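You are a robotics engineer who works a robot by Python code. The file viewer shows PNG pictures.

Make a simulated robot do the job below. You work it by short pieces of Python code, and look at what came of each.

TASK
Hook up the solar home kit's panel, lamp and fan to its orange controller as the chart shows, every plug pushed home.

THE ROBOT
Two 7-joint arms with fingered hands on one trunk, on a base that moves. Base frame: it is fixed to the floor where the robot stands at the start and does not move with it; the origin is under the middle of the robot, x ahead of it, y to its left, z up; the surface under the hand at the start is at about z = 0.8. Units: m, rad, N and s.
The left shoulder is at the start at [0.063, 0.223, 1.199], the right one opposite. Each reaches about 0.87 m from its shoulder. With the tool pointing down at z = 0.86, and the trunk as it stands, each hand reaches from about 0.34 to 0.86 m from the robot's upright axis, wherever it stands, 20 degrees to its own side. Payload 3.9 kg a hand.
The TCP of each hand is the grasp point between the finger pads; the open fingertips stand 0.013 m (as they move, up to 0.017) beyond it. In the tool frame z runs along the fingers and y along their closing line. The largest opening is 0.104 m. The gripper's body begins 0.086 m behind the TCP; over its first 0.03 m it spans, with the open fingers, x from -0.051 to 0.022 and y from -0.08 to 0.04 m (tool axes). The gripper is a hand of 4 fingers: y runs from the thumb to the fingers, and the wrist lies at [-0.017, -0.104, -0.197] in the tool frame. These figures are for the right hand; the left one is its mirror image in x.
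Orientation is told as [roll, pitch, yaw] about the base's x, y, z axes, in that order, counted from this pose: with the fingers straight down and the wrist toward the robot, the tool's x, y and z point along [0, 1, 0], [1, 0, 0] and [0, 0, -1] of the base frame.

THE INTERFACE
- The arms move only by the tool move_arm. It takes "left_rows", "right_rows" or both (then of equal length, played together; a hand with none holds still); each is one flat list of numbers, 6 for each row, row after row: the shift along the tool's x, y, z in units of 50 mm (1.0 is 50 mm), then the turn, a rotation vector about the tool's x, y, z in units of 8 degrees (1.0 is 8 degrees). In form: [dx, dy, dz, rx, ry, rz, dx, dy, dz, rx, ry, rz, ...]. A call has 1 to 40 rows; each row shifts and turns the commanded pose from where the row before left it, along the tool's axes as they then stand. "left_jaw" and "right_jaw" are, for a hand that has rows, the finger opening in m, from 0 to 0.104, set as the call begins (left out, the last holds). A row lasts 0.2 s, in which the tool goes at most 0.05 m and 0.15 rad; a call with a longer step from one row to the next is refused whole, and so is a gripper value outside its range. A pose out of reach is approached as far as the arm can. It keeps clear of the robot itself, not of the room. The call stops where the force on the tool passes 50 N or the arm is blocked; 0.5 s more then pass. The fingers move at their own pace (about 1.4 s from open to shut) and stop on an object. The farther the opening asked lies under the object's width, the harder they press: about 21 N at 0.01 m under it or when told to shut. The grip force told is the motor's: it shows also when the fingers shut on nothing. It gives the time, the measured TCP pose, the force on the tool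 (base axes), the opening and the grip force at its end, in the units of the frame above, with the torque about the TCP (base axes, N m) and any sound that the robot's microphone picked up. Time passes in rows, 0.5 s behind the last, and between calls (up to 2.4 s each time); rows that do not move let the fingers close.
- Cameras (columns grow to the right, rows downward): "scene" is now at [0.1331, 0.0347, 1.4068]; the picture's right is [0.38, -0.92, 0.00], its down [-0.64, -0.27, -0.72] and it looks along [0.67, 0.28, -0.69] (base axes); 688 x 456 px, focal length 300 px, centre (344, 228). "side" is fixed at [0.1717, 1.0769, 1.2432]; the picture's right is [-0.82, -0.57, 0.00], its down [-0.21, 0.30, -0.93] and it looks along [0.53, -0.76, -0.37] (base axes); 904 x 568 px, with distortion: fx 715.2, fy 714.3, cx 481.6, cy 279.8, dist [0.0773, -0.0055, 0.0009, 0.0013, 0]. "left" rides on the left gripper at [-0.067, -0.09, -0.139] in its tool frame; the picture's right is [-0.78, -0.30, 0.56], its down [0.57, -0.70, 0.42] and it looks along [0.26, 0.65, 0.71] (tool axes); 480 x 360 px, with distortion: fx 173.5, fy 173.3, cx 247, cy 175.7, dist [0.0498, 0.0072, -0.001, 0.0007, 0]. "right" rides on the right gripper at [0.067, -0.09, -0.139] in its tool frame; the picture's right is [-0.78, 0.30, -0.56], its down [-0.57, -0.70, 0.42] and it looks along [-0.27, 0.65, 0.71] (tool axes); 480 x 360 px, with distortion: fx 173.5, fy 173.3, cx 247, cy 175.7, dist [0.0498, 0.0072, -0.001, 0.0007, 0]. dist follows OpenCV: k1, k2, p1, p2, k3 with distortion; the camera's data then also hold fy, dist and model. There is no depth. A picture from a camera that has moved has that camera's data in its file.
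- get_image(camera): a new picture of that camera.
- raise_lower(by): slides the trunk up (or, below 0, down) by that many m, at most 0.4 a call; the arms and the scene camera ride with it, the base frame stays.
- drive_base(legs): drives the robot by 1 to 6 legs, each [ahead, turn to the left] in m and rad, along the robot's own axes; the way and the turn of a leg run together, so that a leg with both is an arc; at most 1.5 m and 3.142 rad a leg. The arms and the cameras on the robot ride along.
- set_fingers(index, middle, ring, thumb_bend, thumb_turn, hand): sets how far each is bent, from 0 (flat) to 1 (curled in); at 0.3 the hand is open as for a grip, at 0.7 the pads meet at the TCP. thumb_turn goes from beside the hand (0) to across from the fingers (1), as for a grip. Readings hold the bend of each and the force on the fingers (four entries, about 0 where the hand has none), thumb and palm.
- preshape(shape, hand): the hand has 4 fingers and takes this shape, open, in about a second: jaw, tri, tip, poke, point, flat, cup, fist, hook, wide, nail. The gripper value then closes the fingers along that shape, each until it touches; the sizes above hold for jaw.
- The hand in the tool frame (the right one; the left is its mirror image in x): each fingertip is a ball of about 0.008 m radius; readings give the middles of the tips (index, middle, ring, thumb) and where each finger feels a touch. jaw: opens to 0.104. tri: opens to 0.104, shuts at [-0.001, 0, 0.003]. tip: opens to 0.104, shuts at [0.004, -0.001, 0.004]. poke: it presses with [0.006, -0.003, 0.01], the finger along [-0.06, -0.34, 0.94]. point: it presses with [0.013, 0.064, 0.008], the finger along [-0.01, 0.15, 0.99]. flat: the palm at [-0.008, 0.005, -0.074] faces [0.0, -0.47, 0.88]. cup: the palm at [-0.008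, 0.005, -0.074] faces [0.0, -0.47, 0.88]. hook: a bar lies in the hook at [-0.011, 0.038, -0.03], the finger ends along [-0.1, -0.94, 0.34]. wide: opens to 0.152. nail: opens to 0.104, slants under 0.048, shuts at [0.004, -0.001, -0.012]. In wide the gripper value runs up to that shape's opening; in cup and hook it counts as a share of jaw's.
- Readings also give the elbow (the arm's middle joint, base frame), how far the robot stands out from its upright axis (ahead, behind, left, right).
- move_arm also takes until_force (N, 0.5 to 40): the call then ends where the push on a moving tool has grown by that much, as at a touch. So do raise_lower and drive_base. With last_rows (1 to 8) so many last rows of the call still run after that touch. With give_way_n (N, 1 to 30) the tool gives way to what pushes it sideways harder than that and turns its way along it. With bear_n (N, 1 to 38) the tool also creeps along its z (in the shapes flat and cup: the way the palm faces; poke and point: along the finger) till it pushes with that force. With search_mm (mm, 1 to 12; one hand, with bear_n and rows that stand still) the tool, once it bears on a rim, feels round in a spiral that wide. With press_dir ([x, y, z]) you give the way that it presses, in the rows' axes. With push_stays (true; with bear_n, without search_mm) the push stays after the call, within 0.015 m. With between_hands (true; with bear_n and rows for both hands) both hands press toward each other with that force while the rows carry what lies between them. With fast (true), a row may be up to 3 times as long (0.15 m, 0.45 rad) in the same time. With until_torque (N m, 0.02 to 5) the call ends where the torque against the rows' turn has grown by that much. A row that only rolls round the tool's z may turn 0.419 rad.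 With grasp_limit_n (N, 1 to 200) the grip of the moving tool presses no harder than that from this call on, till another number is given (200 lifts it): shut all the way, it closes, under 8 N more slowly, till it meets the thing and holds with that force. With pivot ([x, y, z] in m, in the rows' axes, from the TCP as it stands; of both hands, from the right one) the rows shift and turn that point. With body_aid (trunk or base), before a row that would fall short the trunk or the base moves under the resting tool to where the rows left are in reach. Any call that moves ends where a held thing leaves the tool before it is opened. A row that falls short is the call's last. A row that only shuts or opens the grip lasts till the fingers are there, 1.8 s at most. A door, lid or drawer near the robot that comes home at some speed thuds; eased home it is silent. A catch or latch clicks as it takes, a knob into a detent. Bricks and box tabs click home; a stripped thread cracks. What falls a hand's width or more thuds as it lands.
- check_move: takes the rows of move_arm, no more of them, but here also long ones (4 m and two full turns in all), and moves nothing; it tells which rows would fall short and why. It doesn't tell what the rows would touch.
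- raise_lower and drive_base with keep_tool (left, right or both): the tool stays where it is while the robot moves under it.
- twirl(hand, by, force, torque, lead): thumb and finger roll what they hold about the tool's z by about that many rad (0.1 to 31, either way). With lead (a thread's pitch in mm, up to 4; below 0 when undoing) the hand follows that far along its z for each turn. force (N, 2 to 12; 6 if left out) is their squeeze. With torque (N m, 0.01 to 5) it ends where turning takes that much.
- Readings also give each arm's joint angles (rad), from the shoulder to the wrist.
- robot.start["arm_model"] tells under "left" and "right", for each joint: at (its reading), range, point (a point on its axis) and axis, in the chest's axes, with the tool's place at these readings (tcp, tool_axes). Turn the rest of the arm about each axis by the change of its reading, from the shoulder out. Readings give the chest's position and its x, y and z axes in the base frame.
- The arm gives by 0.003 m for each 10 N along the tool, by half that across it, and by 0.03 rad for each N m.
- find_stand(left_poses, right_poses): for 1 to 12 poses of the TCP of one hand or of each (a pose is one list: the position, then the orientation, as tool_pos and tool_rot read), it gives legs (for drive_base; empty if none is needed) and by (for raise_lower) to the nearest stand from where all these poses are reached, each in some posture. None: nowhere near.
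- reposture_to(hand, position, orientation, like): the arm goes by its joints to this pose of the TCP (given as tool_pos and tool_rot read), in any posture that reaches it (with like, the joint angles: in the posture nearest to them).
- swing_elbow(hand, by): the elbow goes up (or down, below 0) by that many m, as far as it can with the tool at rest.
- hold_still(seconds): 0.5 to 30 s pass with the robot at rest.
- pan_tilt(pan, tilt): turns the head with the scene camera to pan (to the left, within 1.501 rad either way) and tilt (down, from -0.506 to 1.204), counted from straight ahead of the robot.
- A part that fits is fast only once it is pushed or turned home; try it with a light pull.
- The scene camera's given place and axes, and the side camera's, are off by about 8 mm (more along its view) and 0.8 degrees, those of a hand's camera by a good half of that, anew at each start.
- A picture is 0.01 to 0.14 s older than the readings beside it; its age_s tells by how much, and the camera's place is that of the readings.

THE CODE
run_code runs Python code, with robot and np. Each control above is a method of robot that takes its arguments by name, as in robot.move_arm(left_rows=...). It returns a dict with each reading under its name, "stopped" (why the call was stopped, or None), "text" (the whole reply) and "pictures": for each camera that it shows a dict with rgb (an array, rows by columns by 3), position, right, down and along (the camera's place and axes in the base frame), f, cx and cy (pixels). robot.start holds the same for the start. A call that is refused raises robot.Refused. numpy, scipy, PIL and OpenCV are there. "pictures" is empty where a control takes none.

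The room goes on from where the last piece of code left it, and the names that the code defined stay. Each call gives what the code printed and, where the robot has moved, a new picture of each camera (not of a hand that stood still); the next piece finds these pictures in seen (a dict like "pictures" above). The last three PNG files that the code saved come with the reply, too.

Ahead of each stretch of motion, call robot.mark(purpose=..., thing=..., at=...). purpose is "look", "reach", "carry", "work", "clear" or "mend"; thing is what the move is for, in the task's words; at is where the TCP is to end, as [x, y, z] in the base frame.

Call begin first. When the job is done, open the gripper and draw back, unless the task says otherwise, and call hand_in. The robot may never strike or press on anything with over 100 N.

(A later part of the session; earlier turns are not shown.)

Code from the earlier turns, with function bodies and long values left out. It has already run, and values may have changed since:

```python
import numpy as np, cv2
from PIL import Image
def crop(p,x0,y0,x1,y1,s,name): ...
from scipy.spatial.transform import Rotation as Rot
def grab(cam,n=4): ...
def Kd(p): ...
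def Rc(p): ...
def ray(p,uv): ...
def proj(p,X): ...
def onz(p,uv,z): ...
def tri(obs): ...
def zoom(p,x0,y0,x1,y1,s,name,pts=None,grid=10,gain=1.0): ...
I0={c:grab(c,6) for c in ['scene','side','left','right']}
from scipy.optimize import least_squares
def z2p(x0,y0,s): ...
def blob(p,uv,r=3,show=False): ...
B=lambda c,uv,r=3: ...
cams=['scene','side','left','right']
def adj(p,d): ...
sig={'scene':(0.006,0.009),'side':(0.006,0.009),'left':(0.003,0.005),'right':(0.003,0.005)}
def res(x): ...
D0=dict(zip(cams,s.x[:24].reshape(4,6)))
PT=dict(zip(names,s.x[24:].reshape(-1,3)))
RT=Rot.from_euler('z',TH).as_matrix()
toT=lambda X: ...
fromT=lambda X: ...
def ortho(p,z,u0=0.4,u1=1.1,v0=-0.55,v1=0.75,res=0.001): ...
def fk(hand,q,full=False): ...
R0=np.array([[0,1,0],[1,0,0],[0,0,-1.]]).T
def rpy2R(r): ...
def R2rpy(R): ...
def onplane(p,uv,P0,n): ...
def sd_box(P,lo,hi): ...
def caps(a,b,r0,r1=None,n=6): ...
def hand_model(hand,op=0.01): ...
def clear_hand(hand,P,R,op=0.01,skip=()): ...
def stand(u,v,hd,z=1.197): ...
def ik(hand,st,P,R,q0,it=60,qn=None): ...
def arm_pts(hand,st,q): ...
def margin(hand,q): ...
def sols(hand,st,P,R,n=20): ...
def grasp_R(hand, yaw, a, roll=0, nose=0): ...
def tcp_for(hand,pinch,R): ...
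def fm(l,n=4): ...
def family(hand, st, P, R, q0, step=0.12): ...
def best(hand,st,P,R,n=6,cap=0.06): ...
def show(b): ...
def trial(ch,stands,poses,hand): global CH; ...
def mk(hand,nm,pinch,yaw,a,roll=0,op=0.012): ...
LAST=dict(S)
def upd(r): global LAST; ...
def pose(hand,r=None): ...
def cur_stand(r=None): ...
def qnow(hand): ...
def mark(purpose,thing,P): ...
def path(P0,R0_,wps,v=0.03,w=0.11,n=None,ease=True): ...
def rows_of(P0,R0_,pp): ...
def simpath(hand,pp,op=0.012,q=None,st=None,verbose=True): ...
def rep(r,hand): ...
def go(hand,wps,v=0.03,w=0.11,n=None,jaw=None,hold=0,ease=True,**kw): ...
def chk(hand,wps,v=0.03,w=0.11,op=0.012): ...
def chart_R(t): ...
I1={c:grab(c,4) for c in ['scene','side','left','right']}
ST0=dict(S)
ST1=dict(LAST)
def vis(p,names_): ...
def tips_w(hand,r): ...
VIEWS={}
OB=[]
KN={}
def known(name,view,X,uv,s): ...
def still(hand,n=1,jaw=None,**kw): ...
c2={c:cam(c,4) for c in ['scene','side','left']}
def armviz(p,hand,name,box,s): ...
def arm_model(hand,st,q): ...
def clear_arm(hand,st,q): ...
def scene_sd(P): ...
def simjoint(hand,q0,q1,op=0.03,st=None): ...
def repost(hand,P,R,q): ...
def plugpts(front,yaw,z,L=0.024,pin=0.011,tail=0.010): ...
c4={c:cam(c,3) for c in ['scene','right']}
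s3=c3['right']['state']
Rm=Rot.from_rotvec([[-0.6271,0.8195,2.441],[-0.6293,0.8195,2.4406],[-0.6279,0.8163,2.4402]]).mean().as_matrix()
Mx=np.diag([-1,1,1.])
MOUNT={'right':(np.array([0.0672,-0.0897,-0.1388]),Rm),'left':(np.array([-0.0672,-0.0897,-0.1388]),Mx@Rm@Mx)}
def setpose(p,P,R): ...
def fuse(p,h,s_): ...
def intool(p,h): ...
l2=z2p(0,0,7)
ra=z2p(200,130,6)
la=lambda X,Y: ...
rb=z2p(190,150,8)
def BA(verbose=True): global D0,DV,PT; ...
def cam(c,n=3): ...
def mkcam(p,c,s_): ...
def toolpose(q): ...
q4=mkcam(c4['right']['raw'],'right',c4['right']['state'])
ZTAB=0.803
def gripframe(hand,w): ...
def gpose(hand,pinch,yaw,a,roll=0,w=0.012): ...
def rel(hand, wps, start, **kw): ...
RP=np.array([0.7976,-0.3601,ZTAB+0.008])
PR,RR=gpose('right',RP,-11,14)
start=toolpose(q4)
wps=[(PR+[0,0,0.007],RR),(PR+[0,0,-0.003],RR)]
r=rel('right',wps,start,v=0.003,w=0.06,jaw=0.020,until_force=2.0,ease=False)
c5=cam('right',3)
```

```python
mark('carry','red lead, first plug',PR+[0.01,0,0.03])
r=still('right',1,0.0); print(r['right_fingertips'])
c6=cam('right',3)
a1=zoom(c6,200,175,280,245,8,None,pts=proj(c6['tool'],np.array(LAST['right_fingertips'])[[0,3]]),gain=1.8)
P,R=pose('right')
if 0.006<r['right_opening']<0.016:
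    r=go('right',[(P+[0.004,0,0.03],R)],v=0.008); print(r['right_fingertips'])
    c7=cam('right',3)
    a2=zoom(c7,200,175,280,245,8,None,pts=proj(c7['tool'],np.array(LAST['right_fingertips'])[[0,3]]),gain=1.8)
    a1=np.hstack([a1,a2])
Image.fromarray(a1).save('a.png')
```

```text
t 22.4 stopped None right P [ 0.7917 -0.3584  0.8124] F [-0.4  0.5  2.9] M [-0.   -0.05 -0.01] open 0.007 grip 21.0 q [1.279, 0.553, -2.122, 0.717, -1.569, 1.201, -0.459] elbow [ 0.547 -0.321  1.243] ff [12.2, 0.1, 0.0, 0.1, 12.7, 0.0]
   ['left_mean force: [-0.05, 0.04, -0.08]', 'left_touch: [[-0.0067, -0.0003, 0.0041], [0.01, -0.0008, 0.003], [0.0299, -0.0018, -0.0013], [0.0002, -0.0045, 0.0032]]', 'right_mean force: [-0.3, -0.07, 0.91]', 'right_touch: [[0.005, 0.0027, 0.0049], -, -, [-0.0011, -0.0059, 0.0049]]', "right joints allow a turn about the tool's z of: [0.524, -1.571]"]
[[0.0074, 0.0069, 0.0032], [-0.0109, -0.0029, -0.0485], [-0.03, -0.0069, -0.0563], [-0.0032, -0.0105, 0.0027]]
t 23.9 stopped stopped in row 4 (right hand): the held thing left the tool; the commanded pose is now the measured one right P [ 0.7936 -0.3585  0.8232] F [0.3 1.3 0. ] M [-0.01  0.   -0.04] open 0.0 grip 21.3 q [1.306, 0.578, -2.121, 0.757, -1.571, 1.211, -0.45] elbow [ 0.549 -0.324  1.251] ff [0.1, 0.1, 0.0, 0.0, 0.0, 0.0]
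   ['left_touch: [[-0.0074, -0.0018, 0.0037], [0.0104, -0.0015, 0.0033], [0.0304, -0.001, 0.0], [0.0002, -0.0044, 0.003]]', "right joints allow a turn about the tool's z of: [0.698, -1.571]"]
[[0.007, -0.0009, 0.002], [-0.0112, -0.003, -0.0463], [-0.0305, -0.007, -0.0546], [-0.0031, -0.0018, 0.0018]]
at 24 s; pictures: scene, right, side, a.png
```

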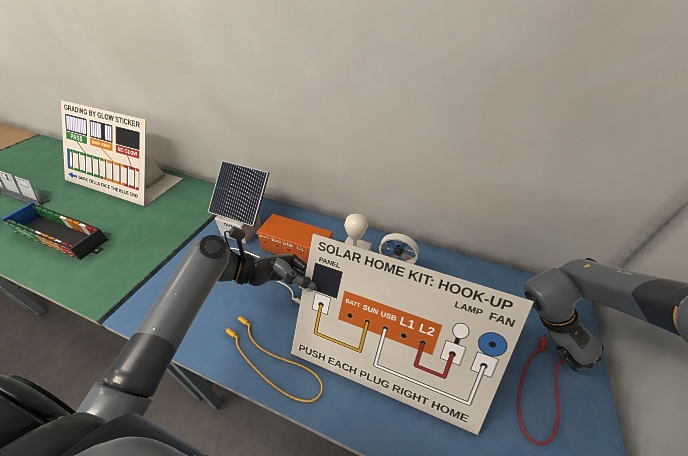

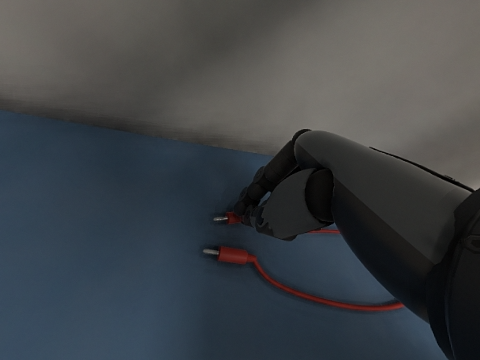

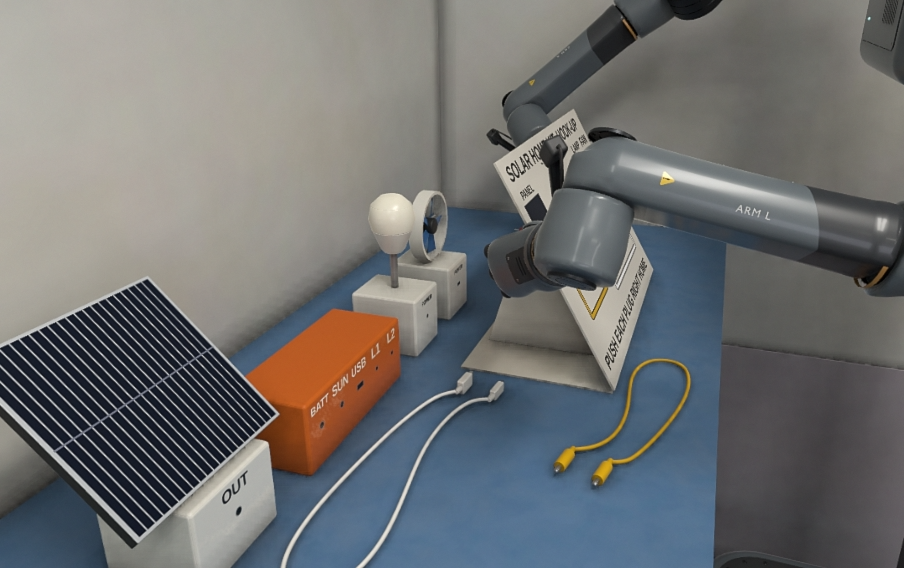

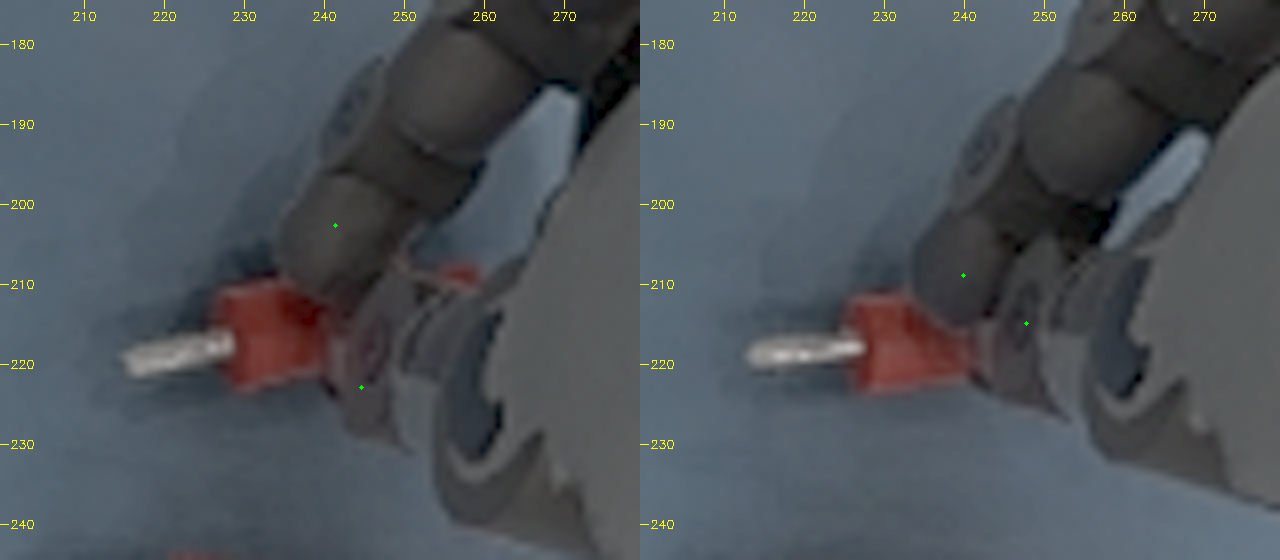

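```python
P,R=pose('right')
Rv=grasp_R('right',-5,3)
mark('mend','red lead, first plug',P+[0.006,0,0.022])
wps=[(P+[0.006,0,0.022],Rv)]; simpath('right',path(P,R,wps))
r=go('right',wps,v=0.012,w=0.1,jaw=0.02)
r=upd(robot.preshape(shape='nail',hand='right')); print(r['right_fingertips'],r['right_bend'],r['right_opening'])
c8=cam('right',3); print(toolpose(c8)[0])
zoom(c8,190,150,310,300,7,'a.png',pts=proj(c8['tool'],np.array(LAST['right_fingertips'])[[0,3]]),gain=1.8)
```

```text
right rows 6 fail 0 arm (0.0492, 'elbow/wall', 5) hand (0.01101155423951656, 'index', 'table', 0) margin 0.43 q [ 1.37  0.65 -2.13  0.85 -1.61  1.17 -0.84] elbow [ 0.549 -0.338  1.276]
t 25.7 stopped None right P [ 0.8002 -0.3588  0.8452] F [1.2 1.2 0.2] M [-0.02  0.03 -0.01] open 0.0214 grip 0.1 q [1.372, 0.653, -2.129, 0.859, -1.611, 1.169, -0.833] elbow [ 0.548 -0.341  1.278] ff [0.0, 0.0, 0.0, 0.1, 0.1, 0.0]
   ['left_touch: [[-0.0073, -0.0011, 0.0036], [0.0105, -0.0004, 0.0035], [0.0297, -0.0011, -0.0001], [-0.0003, -0.0046, 0.0026]]', "right joints allow a turn about the tool's z of: [0.524, -3.142]"]
[[0.0118, 0.0529, 0.0035], [-0.0112, -0.003, -0.0463], [-0.0304, -0.0061, -0.0543], [0.0007, -0.0598, 0.0009]] [0.33, 0.93, 0.95, 0.36, 0.98] 0.094
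[ 0.7998 -0.3589  0.8453]
at 27 s; pictures: scene, right, side, a.png
```

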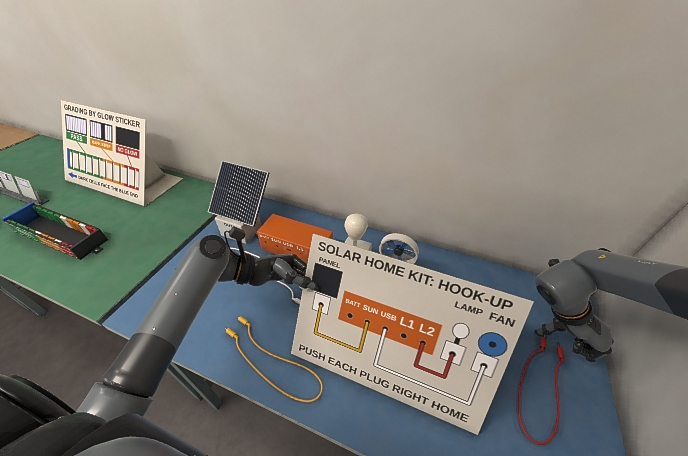

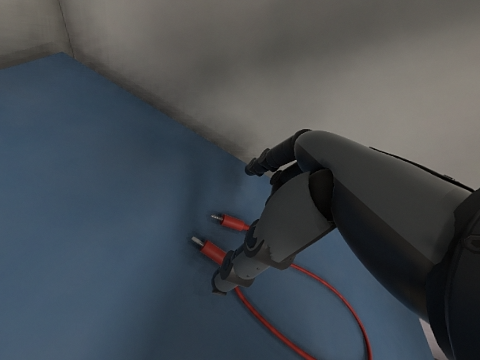

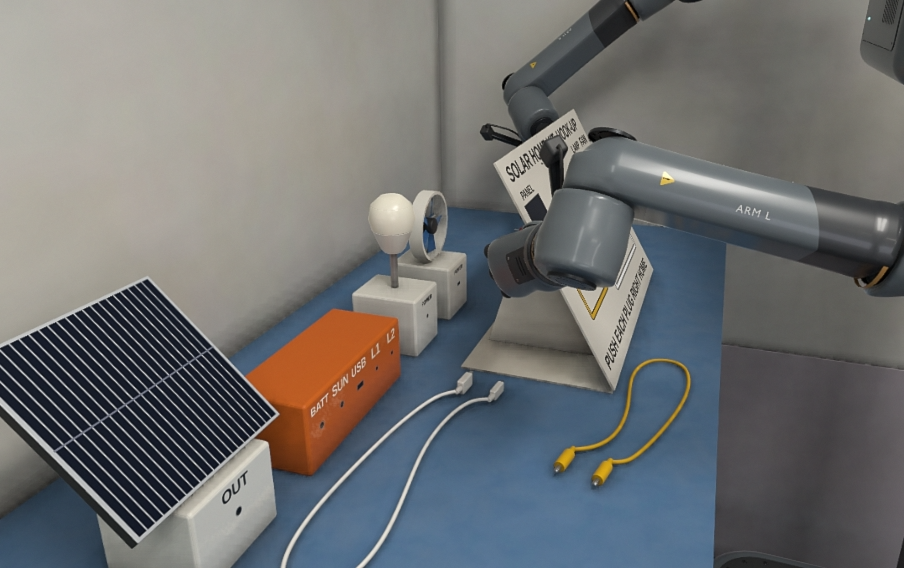

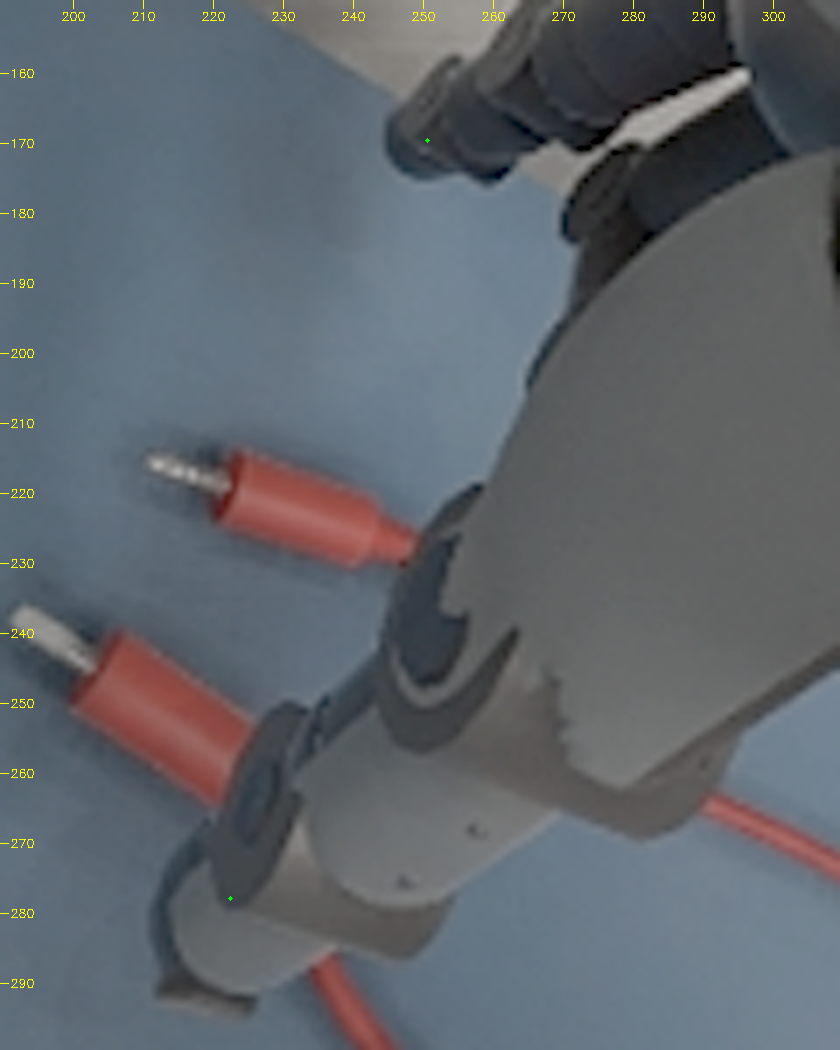

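```python
f=z2p(190,150,7)
E={n:toT(onz(c8,f(*XY),ZTAB+0.006)) for n,XY in[('tip',(145,459)),('front',(226,486)),('rear',(367,532)),('e1',(237,451)),('e2',(213,522)),('r1',(377,498)),('r2',(357,567)),('R1tip',(15,610)),('R1front',(95,668))]}
for n in E: print(n,E[n])
d=E['rear']-E['front']; yawR=np.degrees(np.arctan2(-d[1],-d[0])); print(yawR,np.linalg.norm(d),np.linalg.norm(E['e1']-E['e2']))
ax=-d/np.linalg.norm(d); RP=E['front']-ax*0.015
RN=grasp_R('right',yawR-4,2); PN=np.array([RP[0],RP[1],ZTAB+0.0165])-RN@np.array([0.004,-0.001,0])
mark('mend','red lead, first plug',PN)
r=rel('right',[(PN+[0,0,0.008],RN)],toolpose(c8),n=6,jaw=0.022,hold=2); print(r['right_fingertips'])
c9=cam('right',3); print(toolpose(c9)[0])
zoom(c9,200,160,300,260,10,'a.png',pts=proj(c9['tool'],np.array(LAST['right_fingertips'])[[0,3]]),gain=1.8)
```

```text
tip [ 0.8242 -0.3553  0.809 ]
front [ 0.8104 -0.3569  0.809 ]
rear [ 0.7846 -0.36    0.809 ]
e1 [ 0.8106 -0.363   0.809 ]
e2 [ 0.8105 -0.3507  0.809 ]
r1 [ 0.7844 -0.3663  0.809 ]
r2 [ 0.7848 -0.3538  0.809 ]
R1tip [ 0.8333 -0.3279  0.809 ]
R1front [ 0.8198 -0.3248  0.809 ]
7.026970177256101 0.0260173713098377 0.012375355594417253
t 28.9 stopped None right P [ 0.7922 -0.3587  0.8268] F [ 0.  -0.5 -0.6] M [0.01 0.03 0.03] open 0.0234 grip 0.2 q [1.363, 0.663, -2.157, 0.918, -1.676, 1.084, -0.881] elbow [ 0.549 -0.343  1.277] ff [0.0, 0.0, 0.0, 0.0, 0.0, 0.0]
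   ['left_mean force: [-0.31, 0.14, 0.22]', 'left_touch: [[-0.0076, -0.0005, 0.0044], [0.0106, -0.001, 0.0044], [0.0295, -0.0003, 0.0003], [0.0001, -0.0038, 0.0034]]', 'right_mean force: [-0.07, -0.07, -0.31]', "right joints allow a turn about the tool's z of: [0.698, -2.967]"]
[[0.0095, 0.0174, -0.0118], [-0.0112, -0.003, -0.0463], [-0.0304, -0.0061, -0.0543], [0.0008, -0.0218, -0.0125]]
[ 0.7916 -0.3595  0.8275]
at 29 s; pictures: scene, right, side, a.png
```

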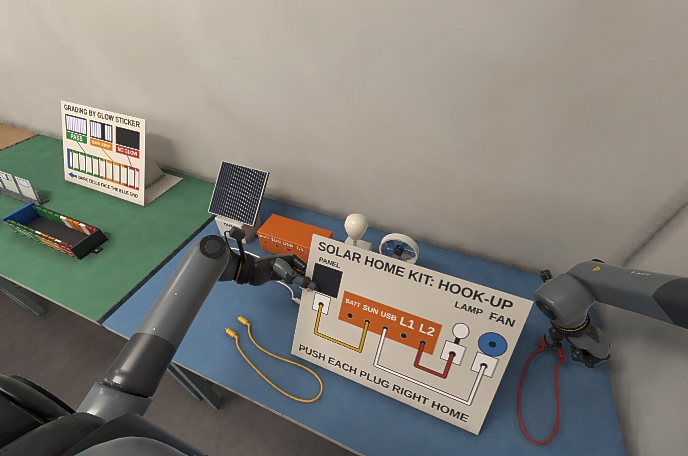

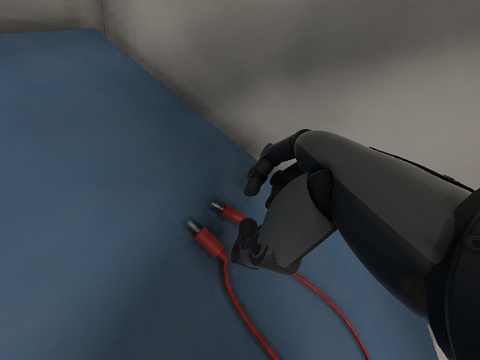

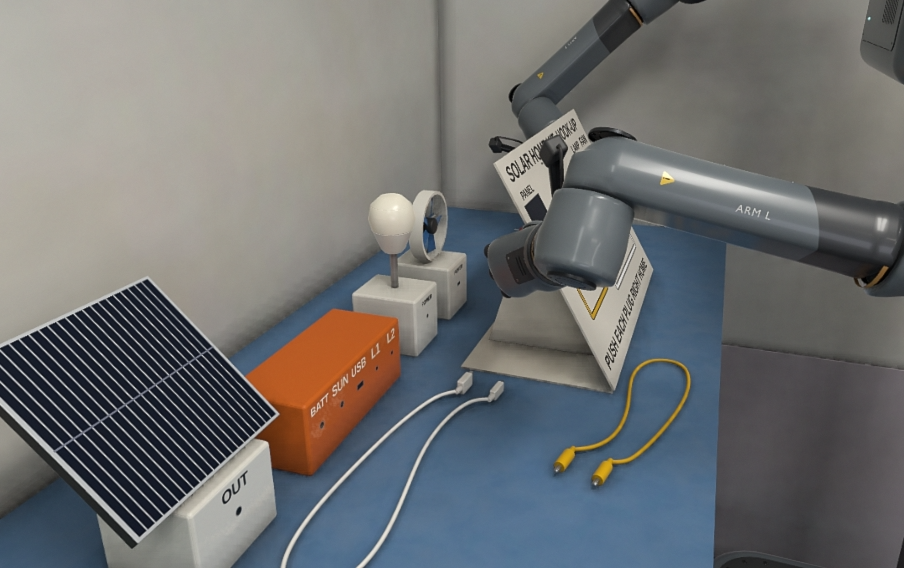

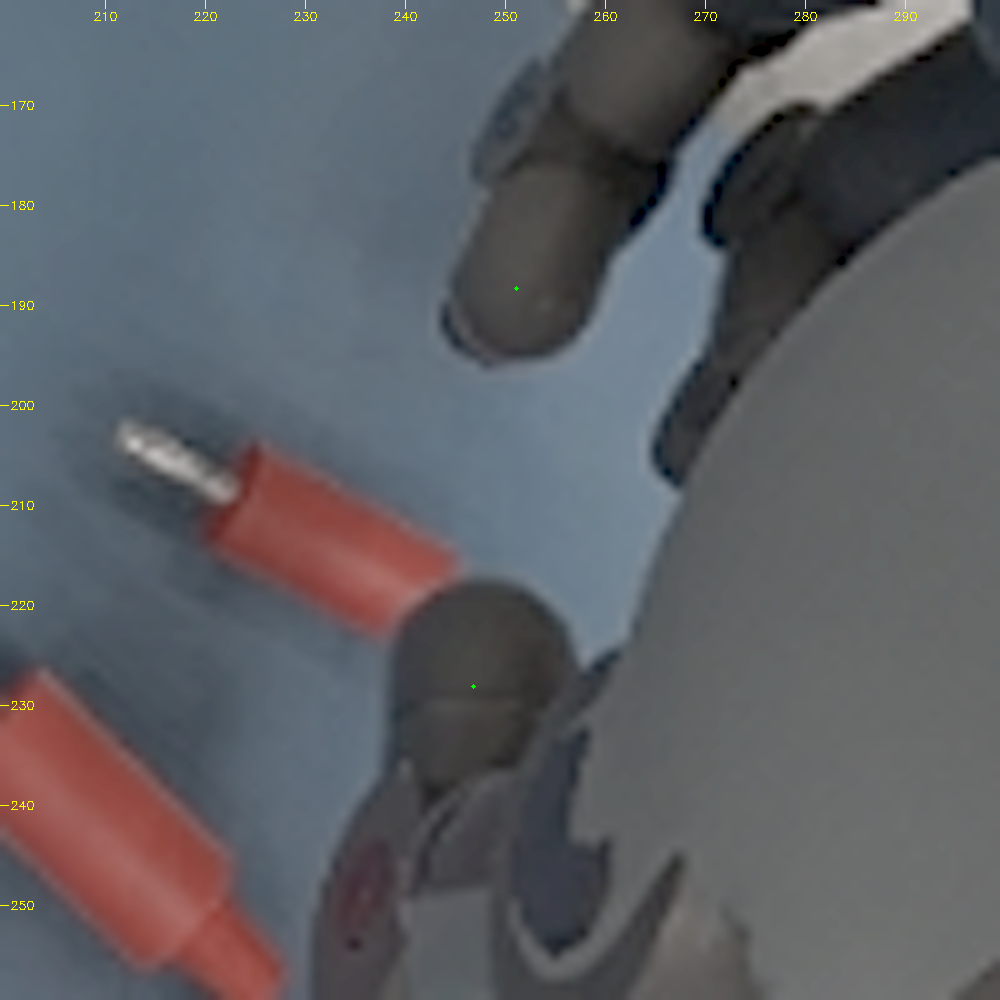

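```python
ct=c9['tool']; f=z2p(200,160,10)
print('IP',onplane(ct,f(357,895),[0.009,0,0],np.array([1.,0,0])),'DIP',onplane(ct,f(510,115),[0.018,0,0],np.array([1.,0,0])))
RN=grasp_R('right',yawR-11,2); mid=np.array([0.005,-0.0015,-0.012])
PN=np.array([RP[0],RP[1],ZTAB+0.010])-RN@mid
mark('mend','red lead, first plug',PN)
r=rel('right',[(PN+[0,0,0.012],RN),(PN+[0,0,-0.004],RN)],toolpose(c9),v=0.004,w=0.05,jaw=0.019,until_force=2.0,ease=False); print(r['right_fingertips'])
c10=cam('right',3); print(toolpose(c10)[0],PN)
zoom(c10,200,160,300,260,10,'a.png',pts=proj(c10['tool'],np.array(LAST['right_fingertips'])[[0,3]]),gain=1.8)
```

```text
IP [ 0.009  -0.0448 -0.0211] DIP [ 0.018   0.0336 -0.0143]
t 31.1 stopped stopped in row 8 (right hand): the force on the tool changed by as much as was asked; the commanded pose now lies on the row's line, as far along as the tool got right P [ 0.7916 -0.3596  0.802 ] F [-0.2 -0.4 -0.2] M [0.02 0.03 0.01] open 0.0193 grip 0.1 q [1.265, 0.569, -2.117, 0.716, -1.613, 1.129, -0.88] elbow [ 0.543 -0.329  1.239] ff [0.1, 0.1, 0.0, 0.0, 0.4, 0.0]
   ['left_touch: [[-0.0061, -0.0014, 0.0038], [0.0111, -0.0016, 0.0036], [0.0292, -0.0007, -0.0003], [0.0004, -0.0045, 0.0034]]', "right joints allow a turn about the tool's z of: [0.349, -2.967]"]
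[[0.0084, 0.016, -0.0114], [-0.0109, -0.0028, -0.0448], [-0.0304, -0.0061, -0.0543], [0.0014, -0.0183, -0.0126]]
[ 0.7913 -0.3594  0.8016] [ 0.7909 -0.3599  0.8008]
at 31 s; pictures: scene, right, side, a.png
```

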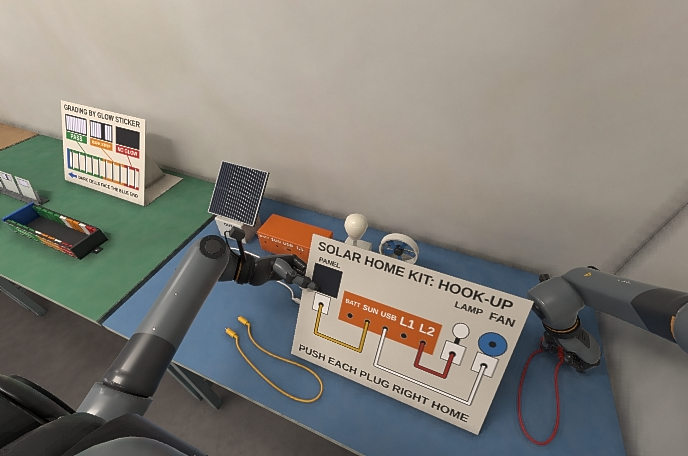

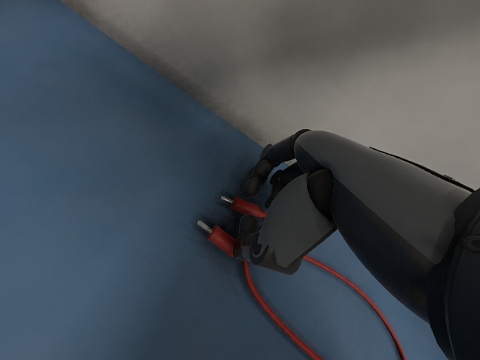

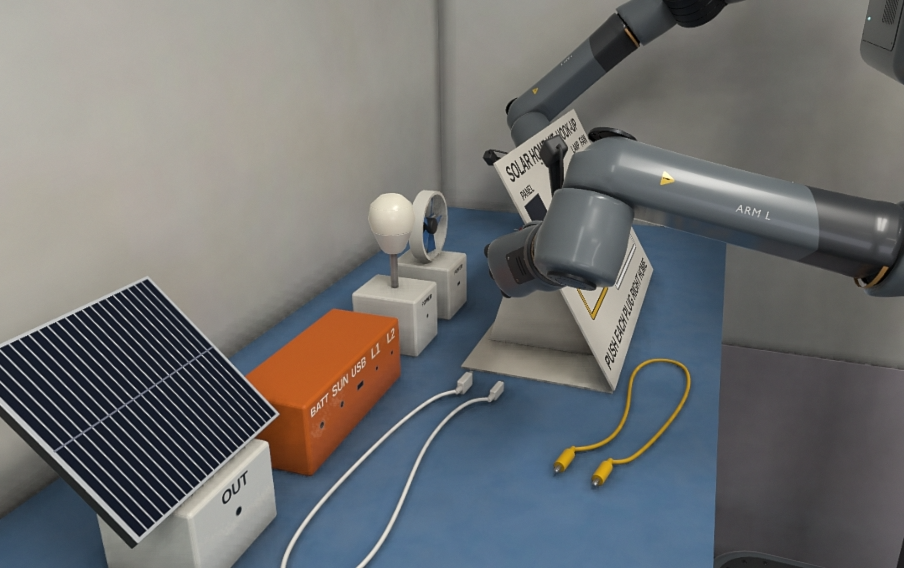

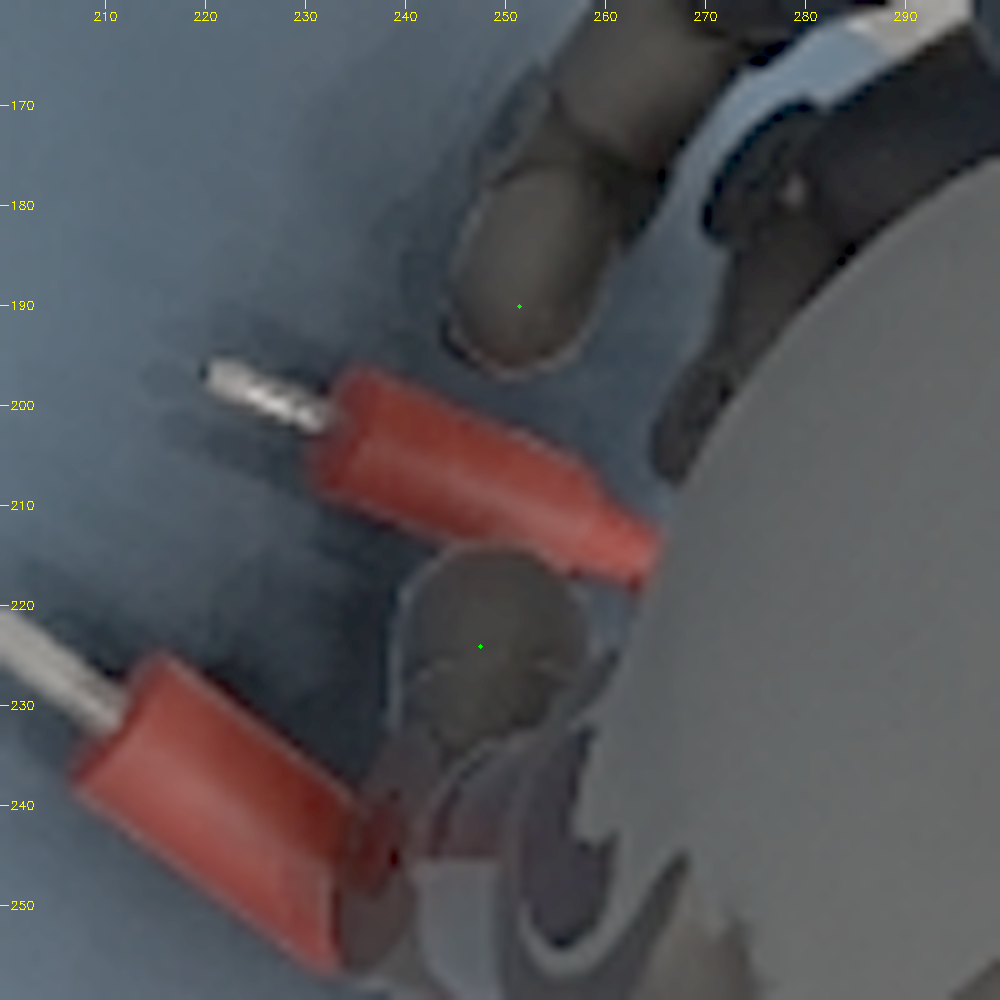

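```python
mark('mend','red lead, first plug',PN)
r=still('right',1,0.0,grasp_limit_n=5,bear_n=3); print(r['right_fingertips'])
c11=cam('right',3); print(toolpose(c11)[0],PN)
zoom(c11,200,160,300,260,10,'a.png',pts=proj(c11['tool'],np.array(LAST['right_fingertips'])[[0,3]]),gain=1.8)
```

```text
t 32.9 stopped None right P [ 0.7916 -0.3597  0.8017] F [-0.8 -1.2  1.9] M [0.03 0.02 0.01] open 0.005 grip 4.9 q [1.264, 0.567, -2.117, 0.712, -1.613, 1.129, -0.883] elbow [ 0.543 -0.325  1.24 ] ff [5.1, 0.0, 0.1, 0.0, 6.1, 0.1]
   ['left_touch: [[-0.0064, -0.0014, 0.0046], [0.0107, -0.0006, 0.0043], [0.0301, -0.0005, 0.0001], [-0.0001, -0.0041, 0.0038]]', 'right_touch: [[0.0026, 0.0029, -0.0055], -, -, [0.0014, -0.0082, -0.0051]]', "right joints allow a turn about the tool's z of: [0.349, -2.967]"]
[[0.0083, 0.0083, -0.012], [-0.0108, -0.0033, -0.0539], [-0.0306, -0.0063, -0.0611], [0.0, -0.0139, -0.0133]]
[ 0.7913 -0.3595  0.8013] [ 0.7909 -0.3599  0.8008]
at 33 s; pictures: scene, right, side, a.png
```

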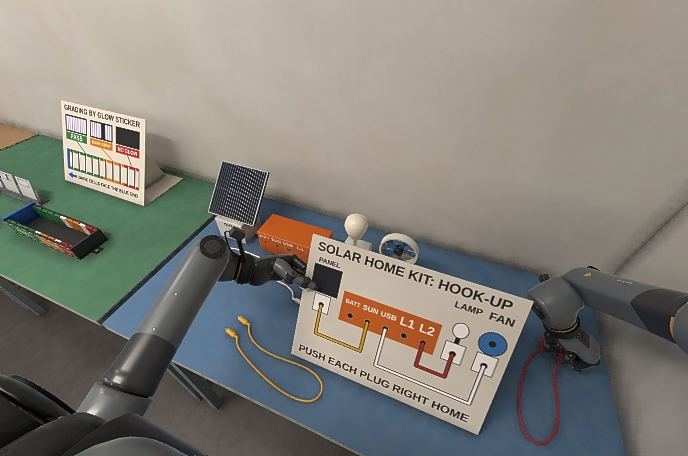

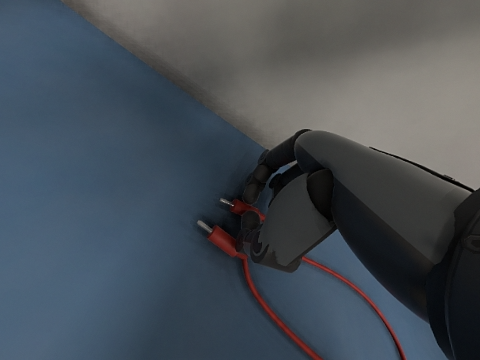

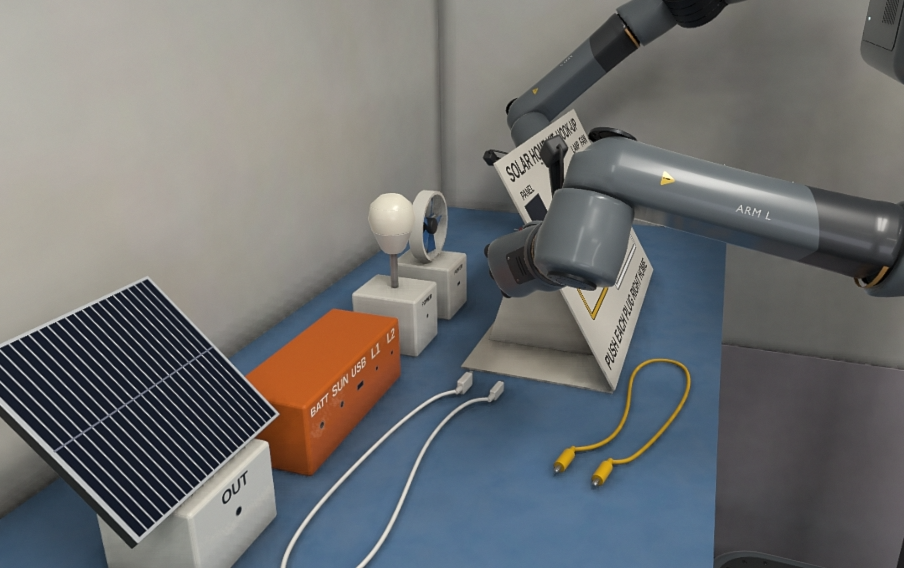

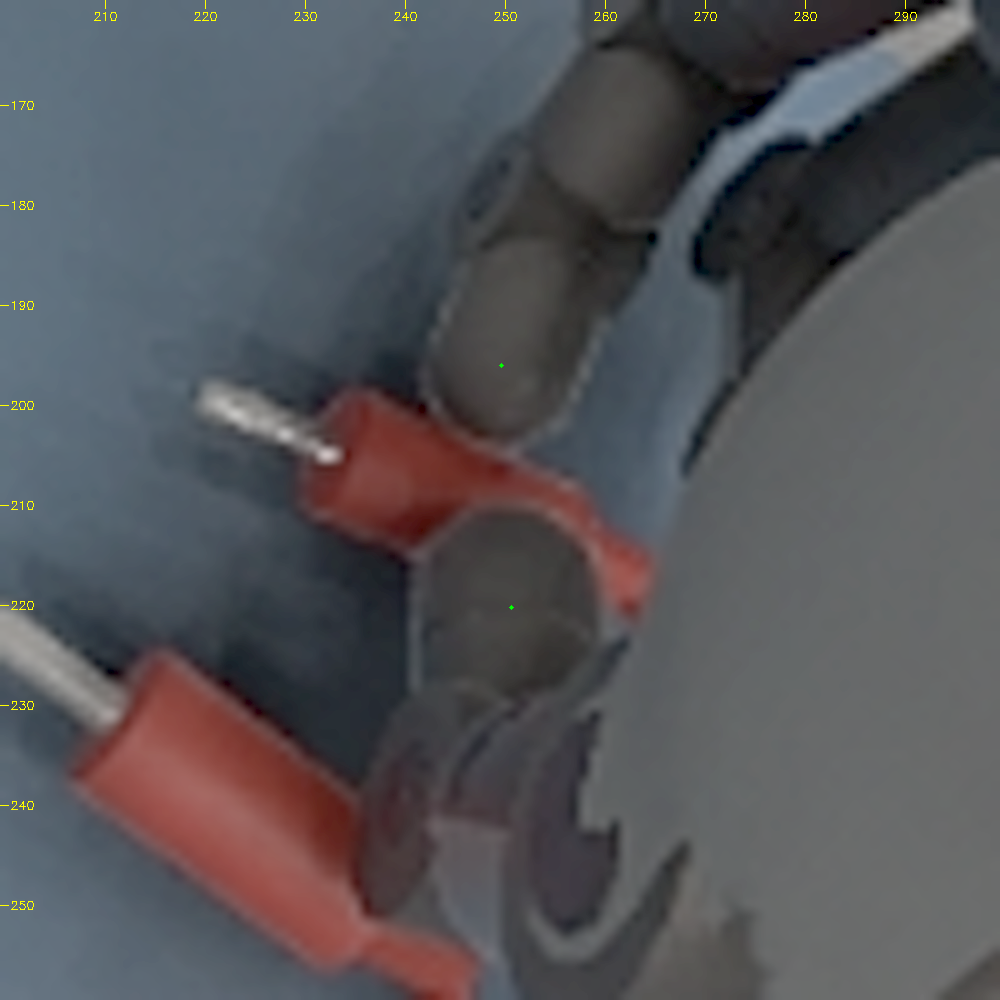

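```python
P,R=pose('right')
mark('carry','red lead, first plug',P+[0.004,0,0.035])
r=go('right',[(P+[0.004,0,0.035],R)],v=0.008); print(r['right_fingertips'])
c12=cam('right',3); print(toolpose(c12)[0])
zoom(c12,200,160,300,260,10,'a.png',pts=proj(c12['tool'],np.array(LAST['right_fingertips'])[[0,3]]),gain=1.8)
```

```text
t 34.6 stopped None right P [ 0.7931 -0.3584  0.8346] F [ 0.3  0.1 -0.4] M [-0.01  0.02  0.03] open 0.0049 grip 4.8 q [1.344, 0.639, -2.121, 0.836, -1.618, 1.166, -0.859] elbow [ 0.547 -0.336  1.265] ff [4.5, 0.0, 0.0, 0.1, 4.5, 0.0]
   ['left_touch: [[-0.0069, -0.0008, 0.0037], [0.0109, -0.0002, 0.0043], [0.0301, -0.0014, 0.0], [-0.0003, -0.0034, 0.0037]]', 'right_touch: [[0.0028, 0.0028, -0.005], -, -, [0.0008, -0.0081, -0.0047]]', "right joints allow a turn about the tool's z of: [0.524, -3.142]"]
[[0.0077, 0.0077, -0.0108], [-0.0105, -0.002, -0.0543], [-0.03, -0.0065, -0.062], [0.0, -0.0139, -0.0133]]
[ 0.7933 -0.359   0.834 ]
at 35 s; pictures: scene, right, side, a.png
```

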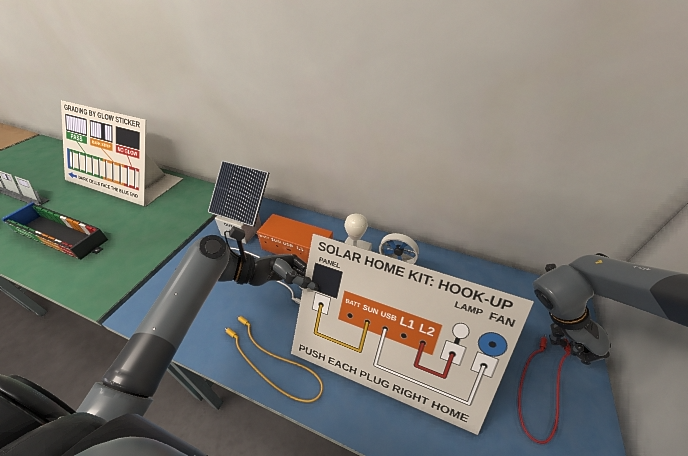

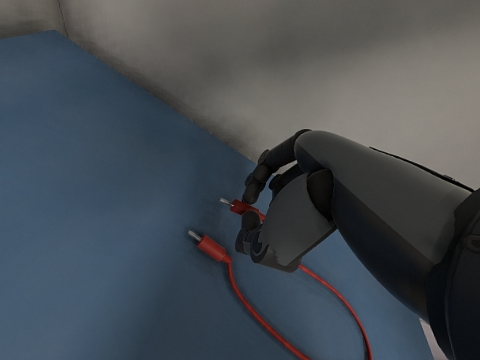

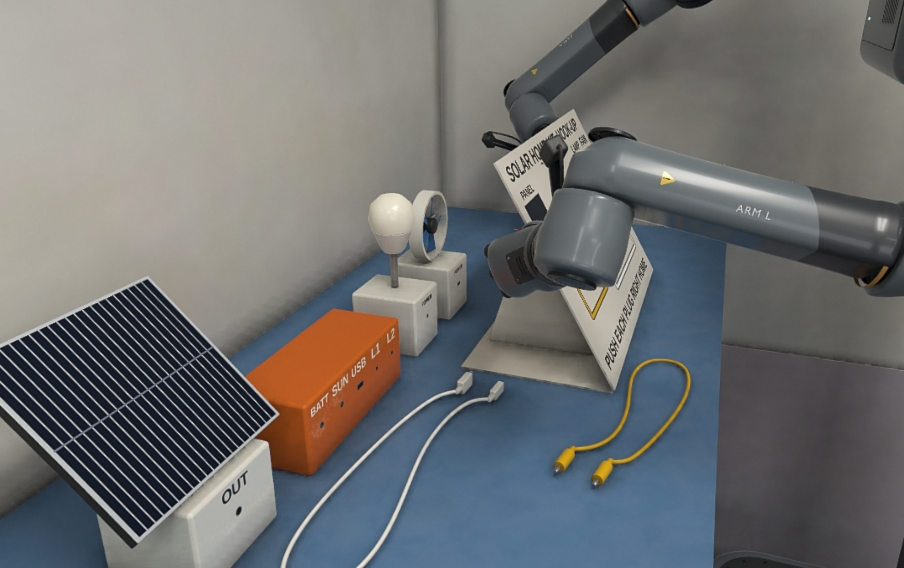

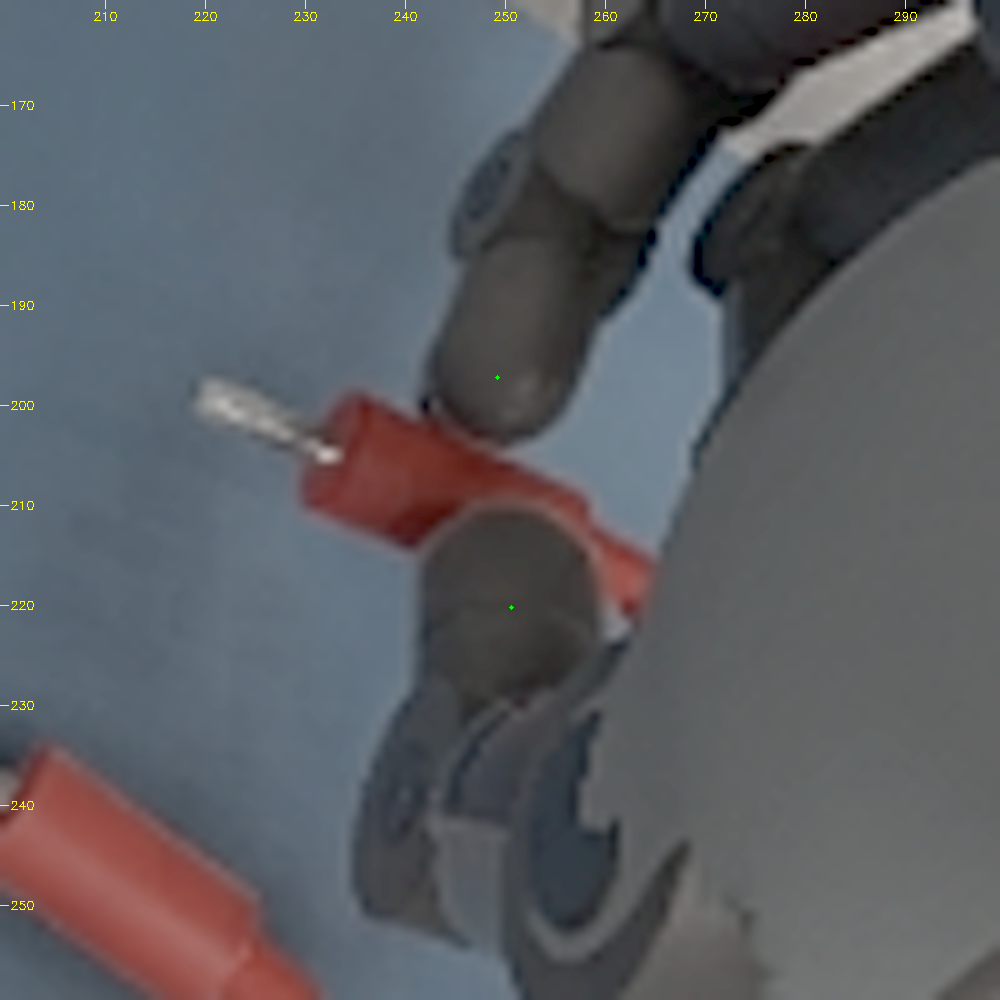

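```python
f=z2p(200,160,10)
Pt,Rt_=toolpose(c11)
E={n:Rt_.T@(toT(onz(c11,f(*XY),ZTAB+0.006))-Pt) for n,XY in[('tip',(198,392)),('front',(332,456)),('e1',(362,391)),('e2',(301,507)),('r1',(582,497))]}
print(E)
def Rn(yaw,pitch): return Rot.from_euler('z',np.radians(yaw)).as_matrix()@Rot.from_euler('y',np.radians(-pitch)).as_matrix()@R0
P,R=pose('right')
for name,wps in {
 'a':[([0.83,-0.35,0.95],Rn(-92,0)),([0.88,-0.29,1.15],Rn(-55,10)),([0.90,-0.24,1.38],Rn(-15,30)),([0.85,-0.10,1.62],Rn(10,60))],
 'b':[([0.83,-0.35,0.95],Rn(-92,0)),([0.88,-0.28,1.15],Rn(-50,15)),([0.92,-0.22,1.38],Rn(-15,35)),([0.88,-0.08,1.62],Rn(5,50))],
 'c':[([0.83,-0.35,0.95],Rn(-92,0)),([0.87,-0.27,1.15],Rn(-60,10)),([0.88,-0.2,1.38],Rn(-30,25)),([0.82,-0.05,1.62],Rn(-5,45))]}.items():
    pp=path(P,R,wps,v=0.03); simpath('right',pp)
    q=qnow('right'); out=[]
    for i,(p_,r_) in enumerate(pp):
        q,ok=ik('right',cur_stand(),p_,r_,q)
        if i%3==0: out.append((i,round(p_[2],2),clear_arm('right',cur_stand(),q)[0],round(q[3],2)))
    print(out)
```

```text
{'tip': array([ 0.0324, -0.009 , -0.0066]), 'front': array([ 0.0187, -0.0073, -0.0071]), 'e1': array([ 0.0185,  0.0003, -0.0071]), 'e2': array([ 0.0195, -0.0133, -0.007 ]), 'r1': array([-0.0066,  0.0038, -0.0079])}
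right rows 31 fail 0 arm (-0.0068, 'elbow/wall', 22) hand (0.03253849504698276, 'index', 'table', 0) margin 0.45 q [ 2.51  1.19 -1.82  1.5  -2.08  0.63 -1.95] elbow [ 0.394 -0.39   1.556]
[(0, np.float64(0.85), 0.0477, np.float64(0.86)), (3, np.float64(0.92), 0.0423, np.float64(0.92)), (6, np.float64(1.0), 0.0406, np.float64(1.06)), (9, np.float64(1.08), 0.0399, np.float64(1.2)), (12, np.float64(1.17), 0.0354, np.float64(1.3)), (15, np.float64(1.25), 0.0191, np.float64(1.44)), (18, np.float64(1.34), 0.0018, np.float64(1.5)), (21, np.float64(1.42), -0.0067, np.float64(1.53)), (24, np.float64(1.49), -0.0052, np.float64(1.57)), (27, np.float64(1.57), 0.0023, np.float64(1.55)), (30, np.float64(1.62), 0.0114, np.float64(1.5))]
right rows 31 fail 0 arm (0.0169, 'elbow/wall', 20) hand (0.032629596511225496, 'index', 'table', 0) margin 0.43 q [ 2.48  0.98 -1.82  1.19 -1.77  0.75 -2.22] elbow [ 0.423 -0.338  1.567]
[(0, np.float64(0.85), 0.0477, np.float64(0.86)), (3, np.float64(0.92), 0.0423, np.float64(0.92)), (6, np.float64(1.0), 0.0427, np.float64(1.08)), (9, np.float64(1.08), 0.0443, np.float64(1.25)), (12, np.float64(1.17), 0.0415, np.float64(1.37)), (15, np.float64(1.25), 0.0318, np.float64(1.47)), (18, np.float64(1.34), 0.021, np.float64(1.49)), (21, np.float64(1.42), 0.0189, np.float64(1.46)), (24, np.float64(1.49), 0.029, np.float64(1.41)), (27, np.float64(1.57), 0.0459, np.float64(1.3)), (30, np.float64(1.62), 0.0626, np.float64(1.19))]
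right rows 32 fail 0 arm (0.0423, 'elbow/wall', 3) hand (0.032347685810917355, 'index', 'table', 0) margin 0.39 q [ 2.58  0.9  -1.76  1.24 -1.81  1.1  -2.09] elbow [ 0.408 -0.309  1.587]
[(0, np.float64(0.85), 0.0478, np.float64(0.86)), (3, np.float64(0.92), 0.0423, np.float64(0.92)), (6, np.float64(1.0), 0.0434, np.float64(1.05)), (9, np.float64(1.08), 0.0487, np.float64(1.18)), (12, np.float64(1.16), 0.0538, np.float64(1.26)), (15, np.float64(1.24), 0.0517, np.float64(1.35)), (18, np.float64(1.32), 0.0495, np.float64(1.39)), (21, np.float64(1.4), 0.0507, np.float64(1.39)), (24, np.float64(1.47), 0.0595, np.float64(1.4)), (27, np.float64(1.55), 0.0732, np.float64(1.35)), (30, np.float64(1.61), 0.089, np.float64(1.26))]
at 35 s; pictures: none, as the robot has not moved
```

```python
RED1={'tip':E['tip'],'front':E['front']}
mark('carry','red lead, lifted out from behind the chart',[0.82,-0.05,1.62])
r=go('right',wps,v=0.03); print(clear_arm('right',cur_stand(),qnow('right')),r['right_fingertips'])
```

```text
t 41.6 stopped None right P [ 0.8223 -0.0519  1.6189] F [-0.  -0.4  0.3] M [0.05 0.02 0.  ] open 0.0048 grip 5.4 q [2.578, 0.904, -1.765, 1.243, -1.813, 1.101, -2.087] elbow [ 0.408 -0.311  1.587] ff [4.4, 0.0, 0.1, 0.1, 4.5, 0.0]
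   ['left_touch: [[-0.0066, -0.0006, 0.0038], [0.0111, -0.0012, 0.004], [0.0302, -0.0007, -0.0004], [0.0, -0.0044, 0.003]]', 'right_touch: [[0.0053, 0.0028, -0.0059], -, -, [0.003, -0.0087, -0.0052]]', "right joints allow a turn about the tool's z of: [1.222, -0.524]"]
(0.0917, 'elbow/wall') [[0.0077, 0.0077, -0.0108], [-0.0105, -0.002, -0.0543], [-0.03, -0.0065, -0.062], [0.0002, -0.0135, -0.0132]]
at 42 s; pictures: scene, right, side
```

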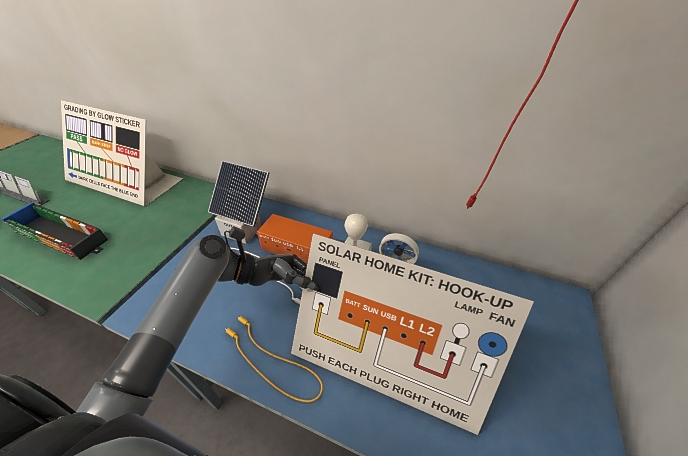

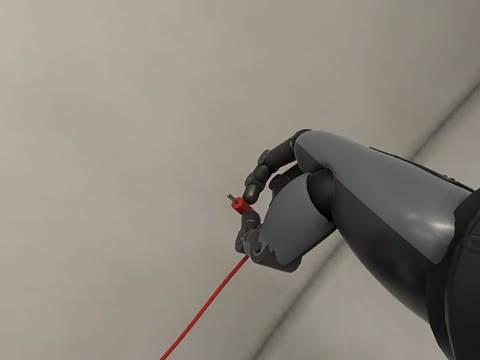

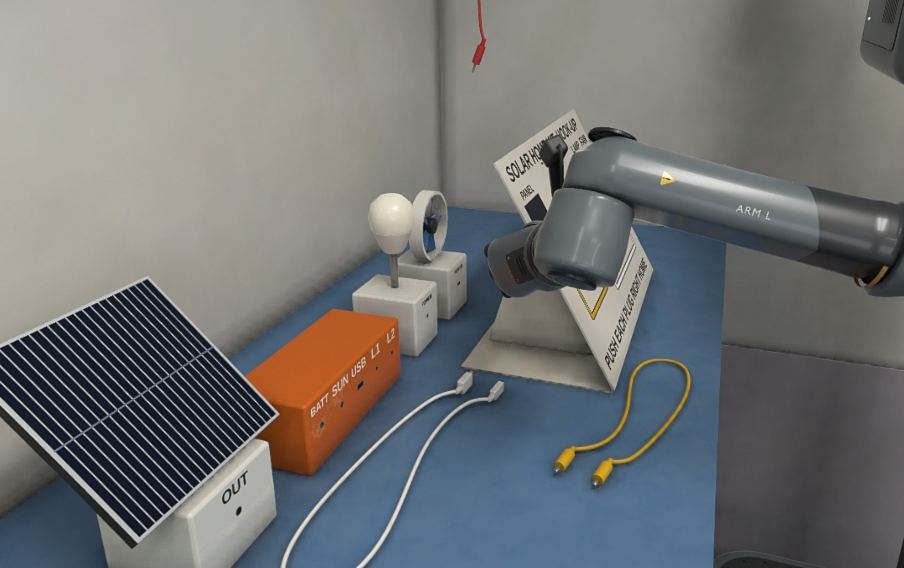

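```python
c13=cam('right',3)
pts=[]
for ang in(0,20,40,60):
    d=Rot.from_rotvec([0,np.radians(ang),0]).apply([0.992,-0.125,0.035]); c=np.array([0.003,-0.004,-0.0075]); pts+=[c+d*0.0295]
zoom(c13,200,160,300,270,10,'a.png',pts=proj(c13['tool'],np.array(pts)),gain=1.3)
```

```text
at 46 s; pictures: a.png
```

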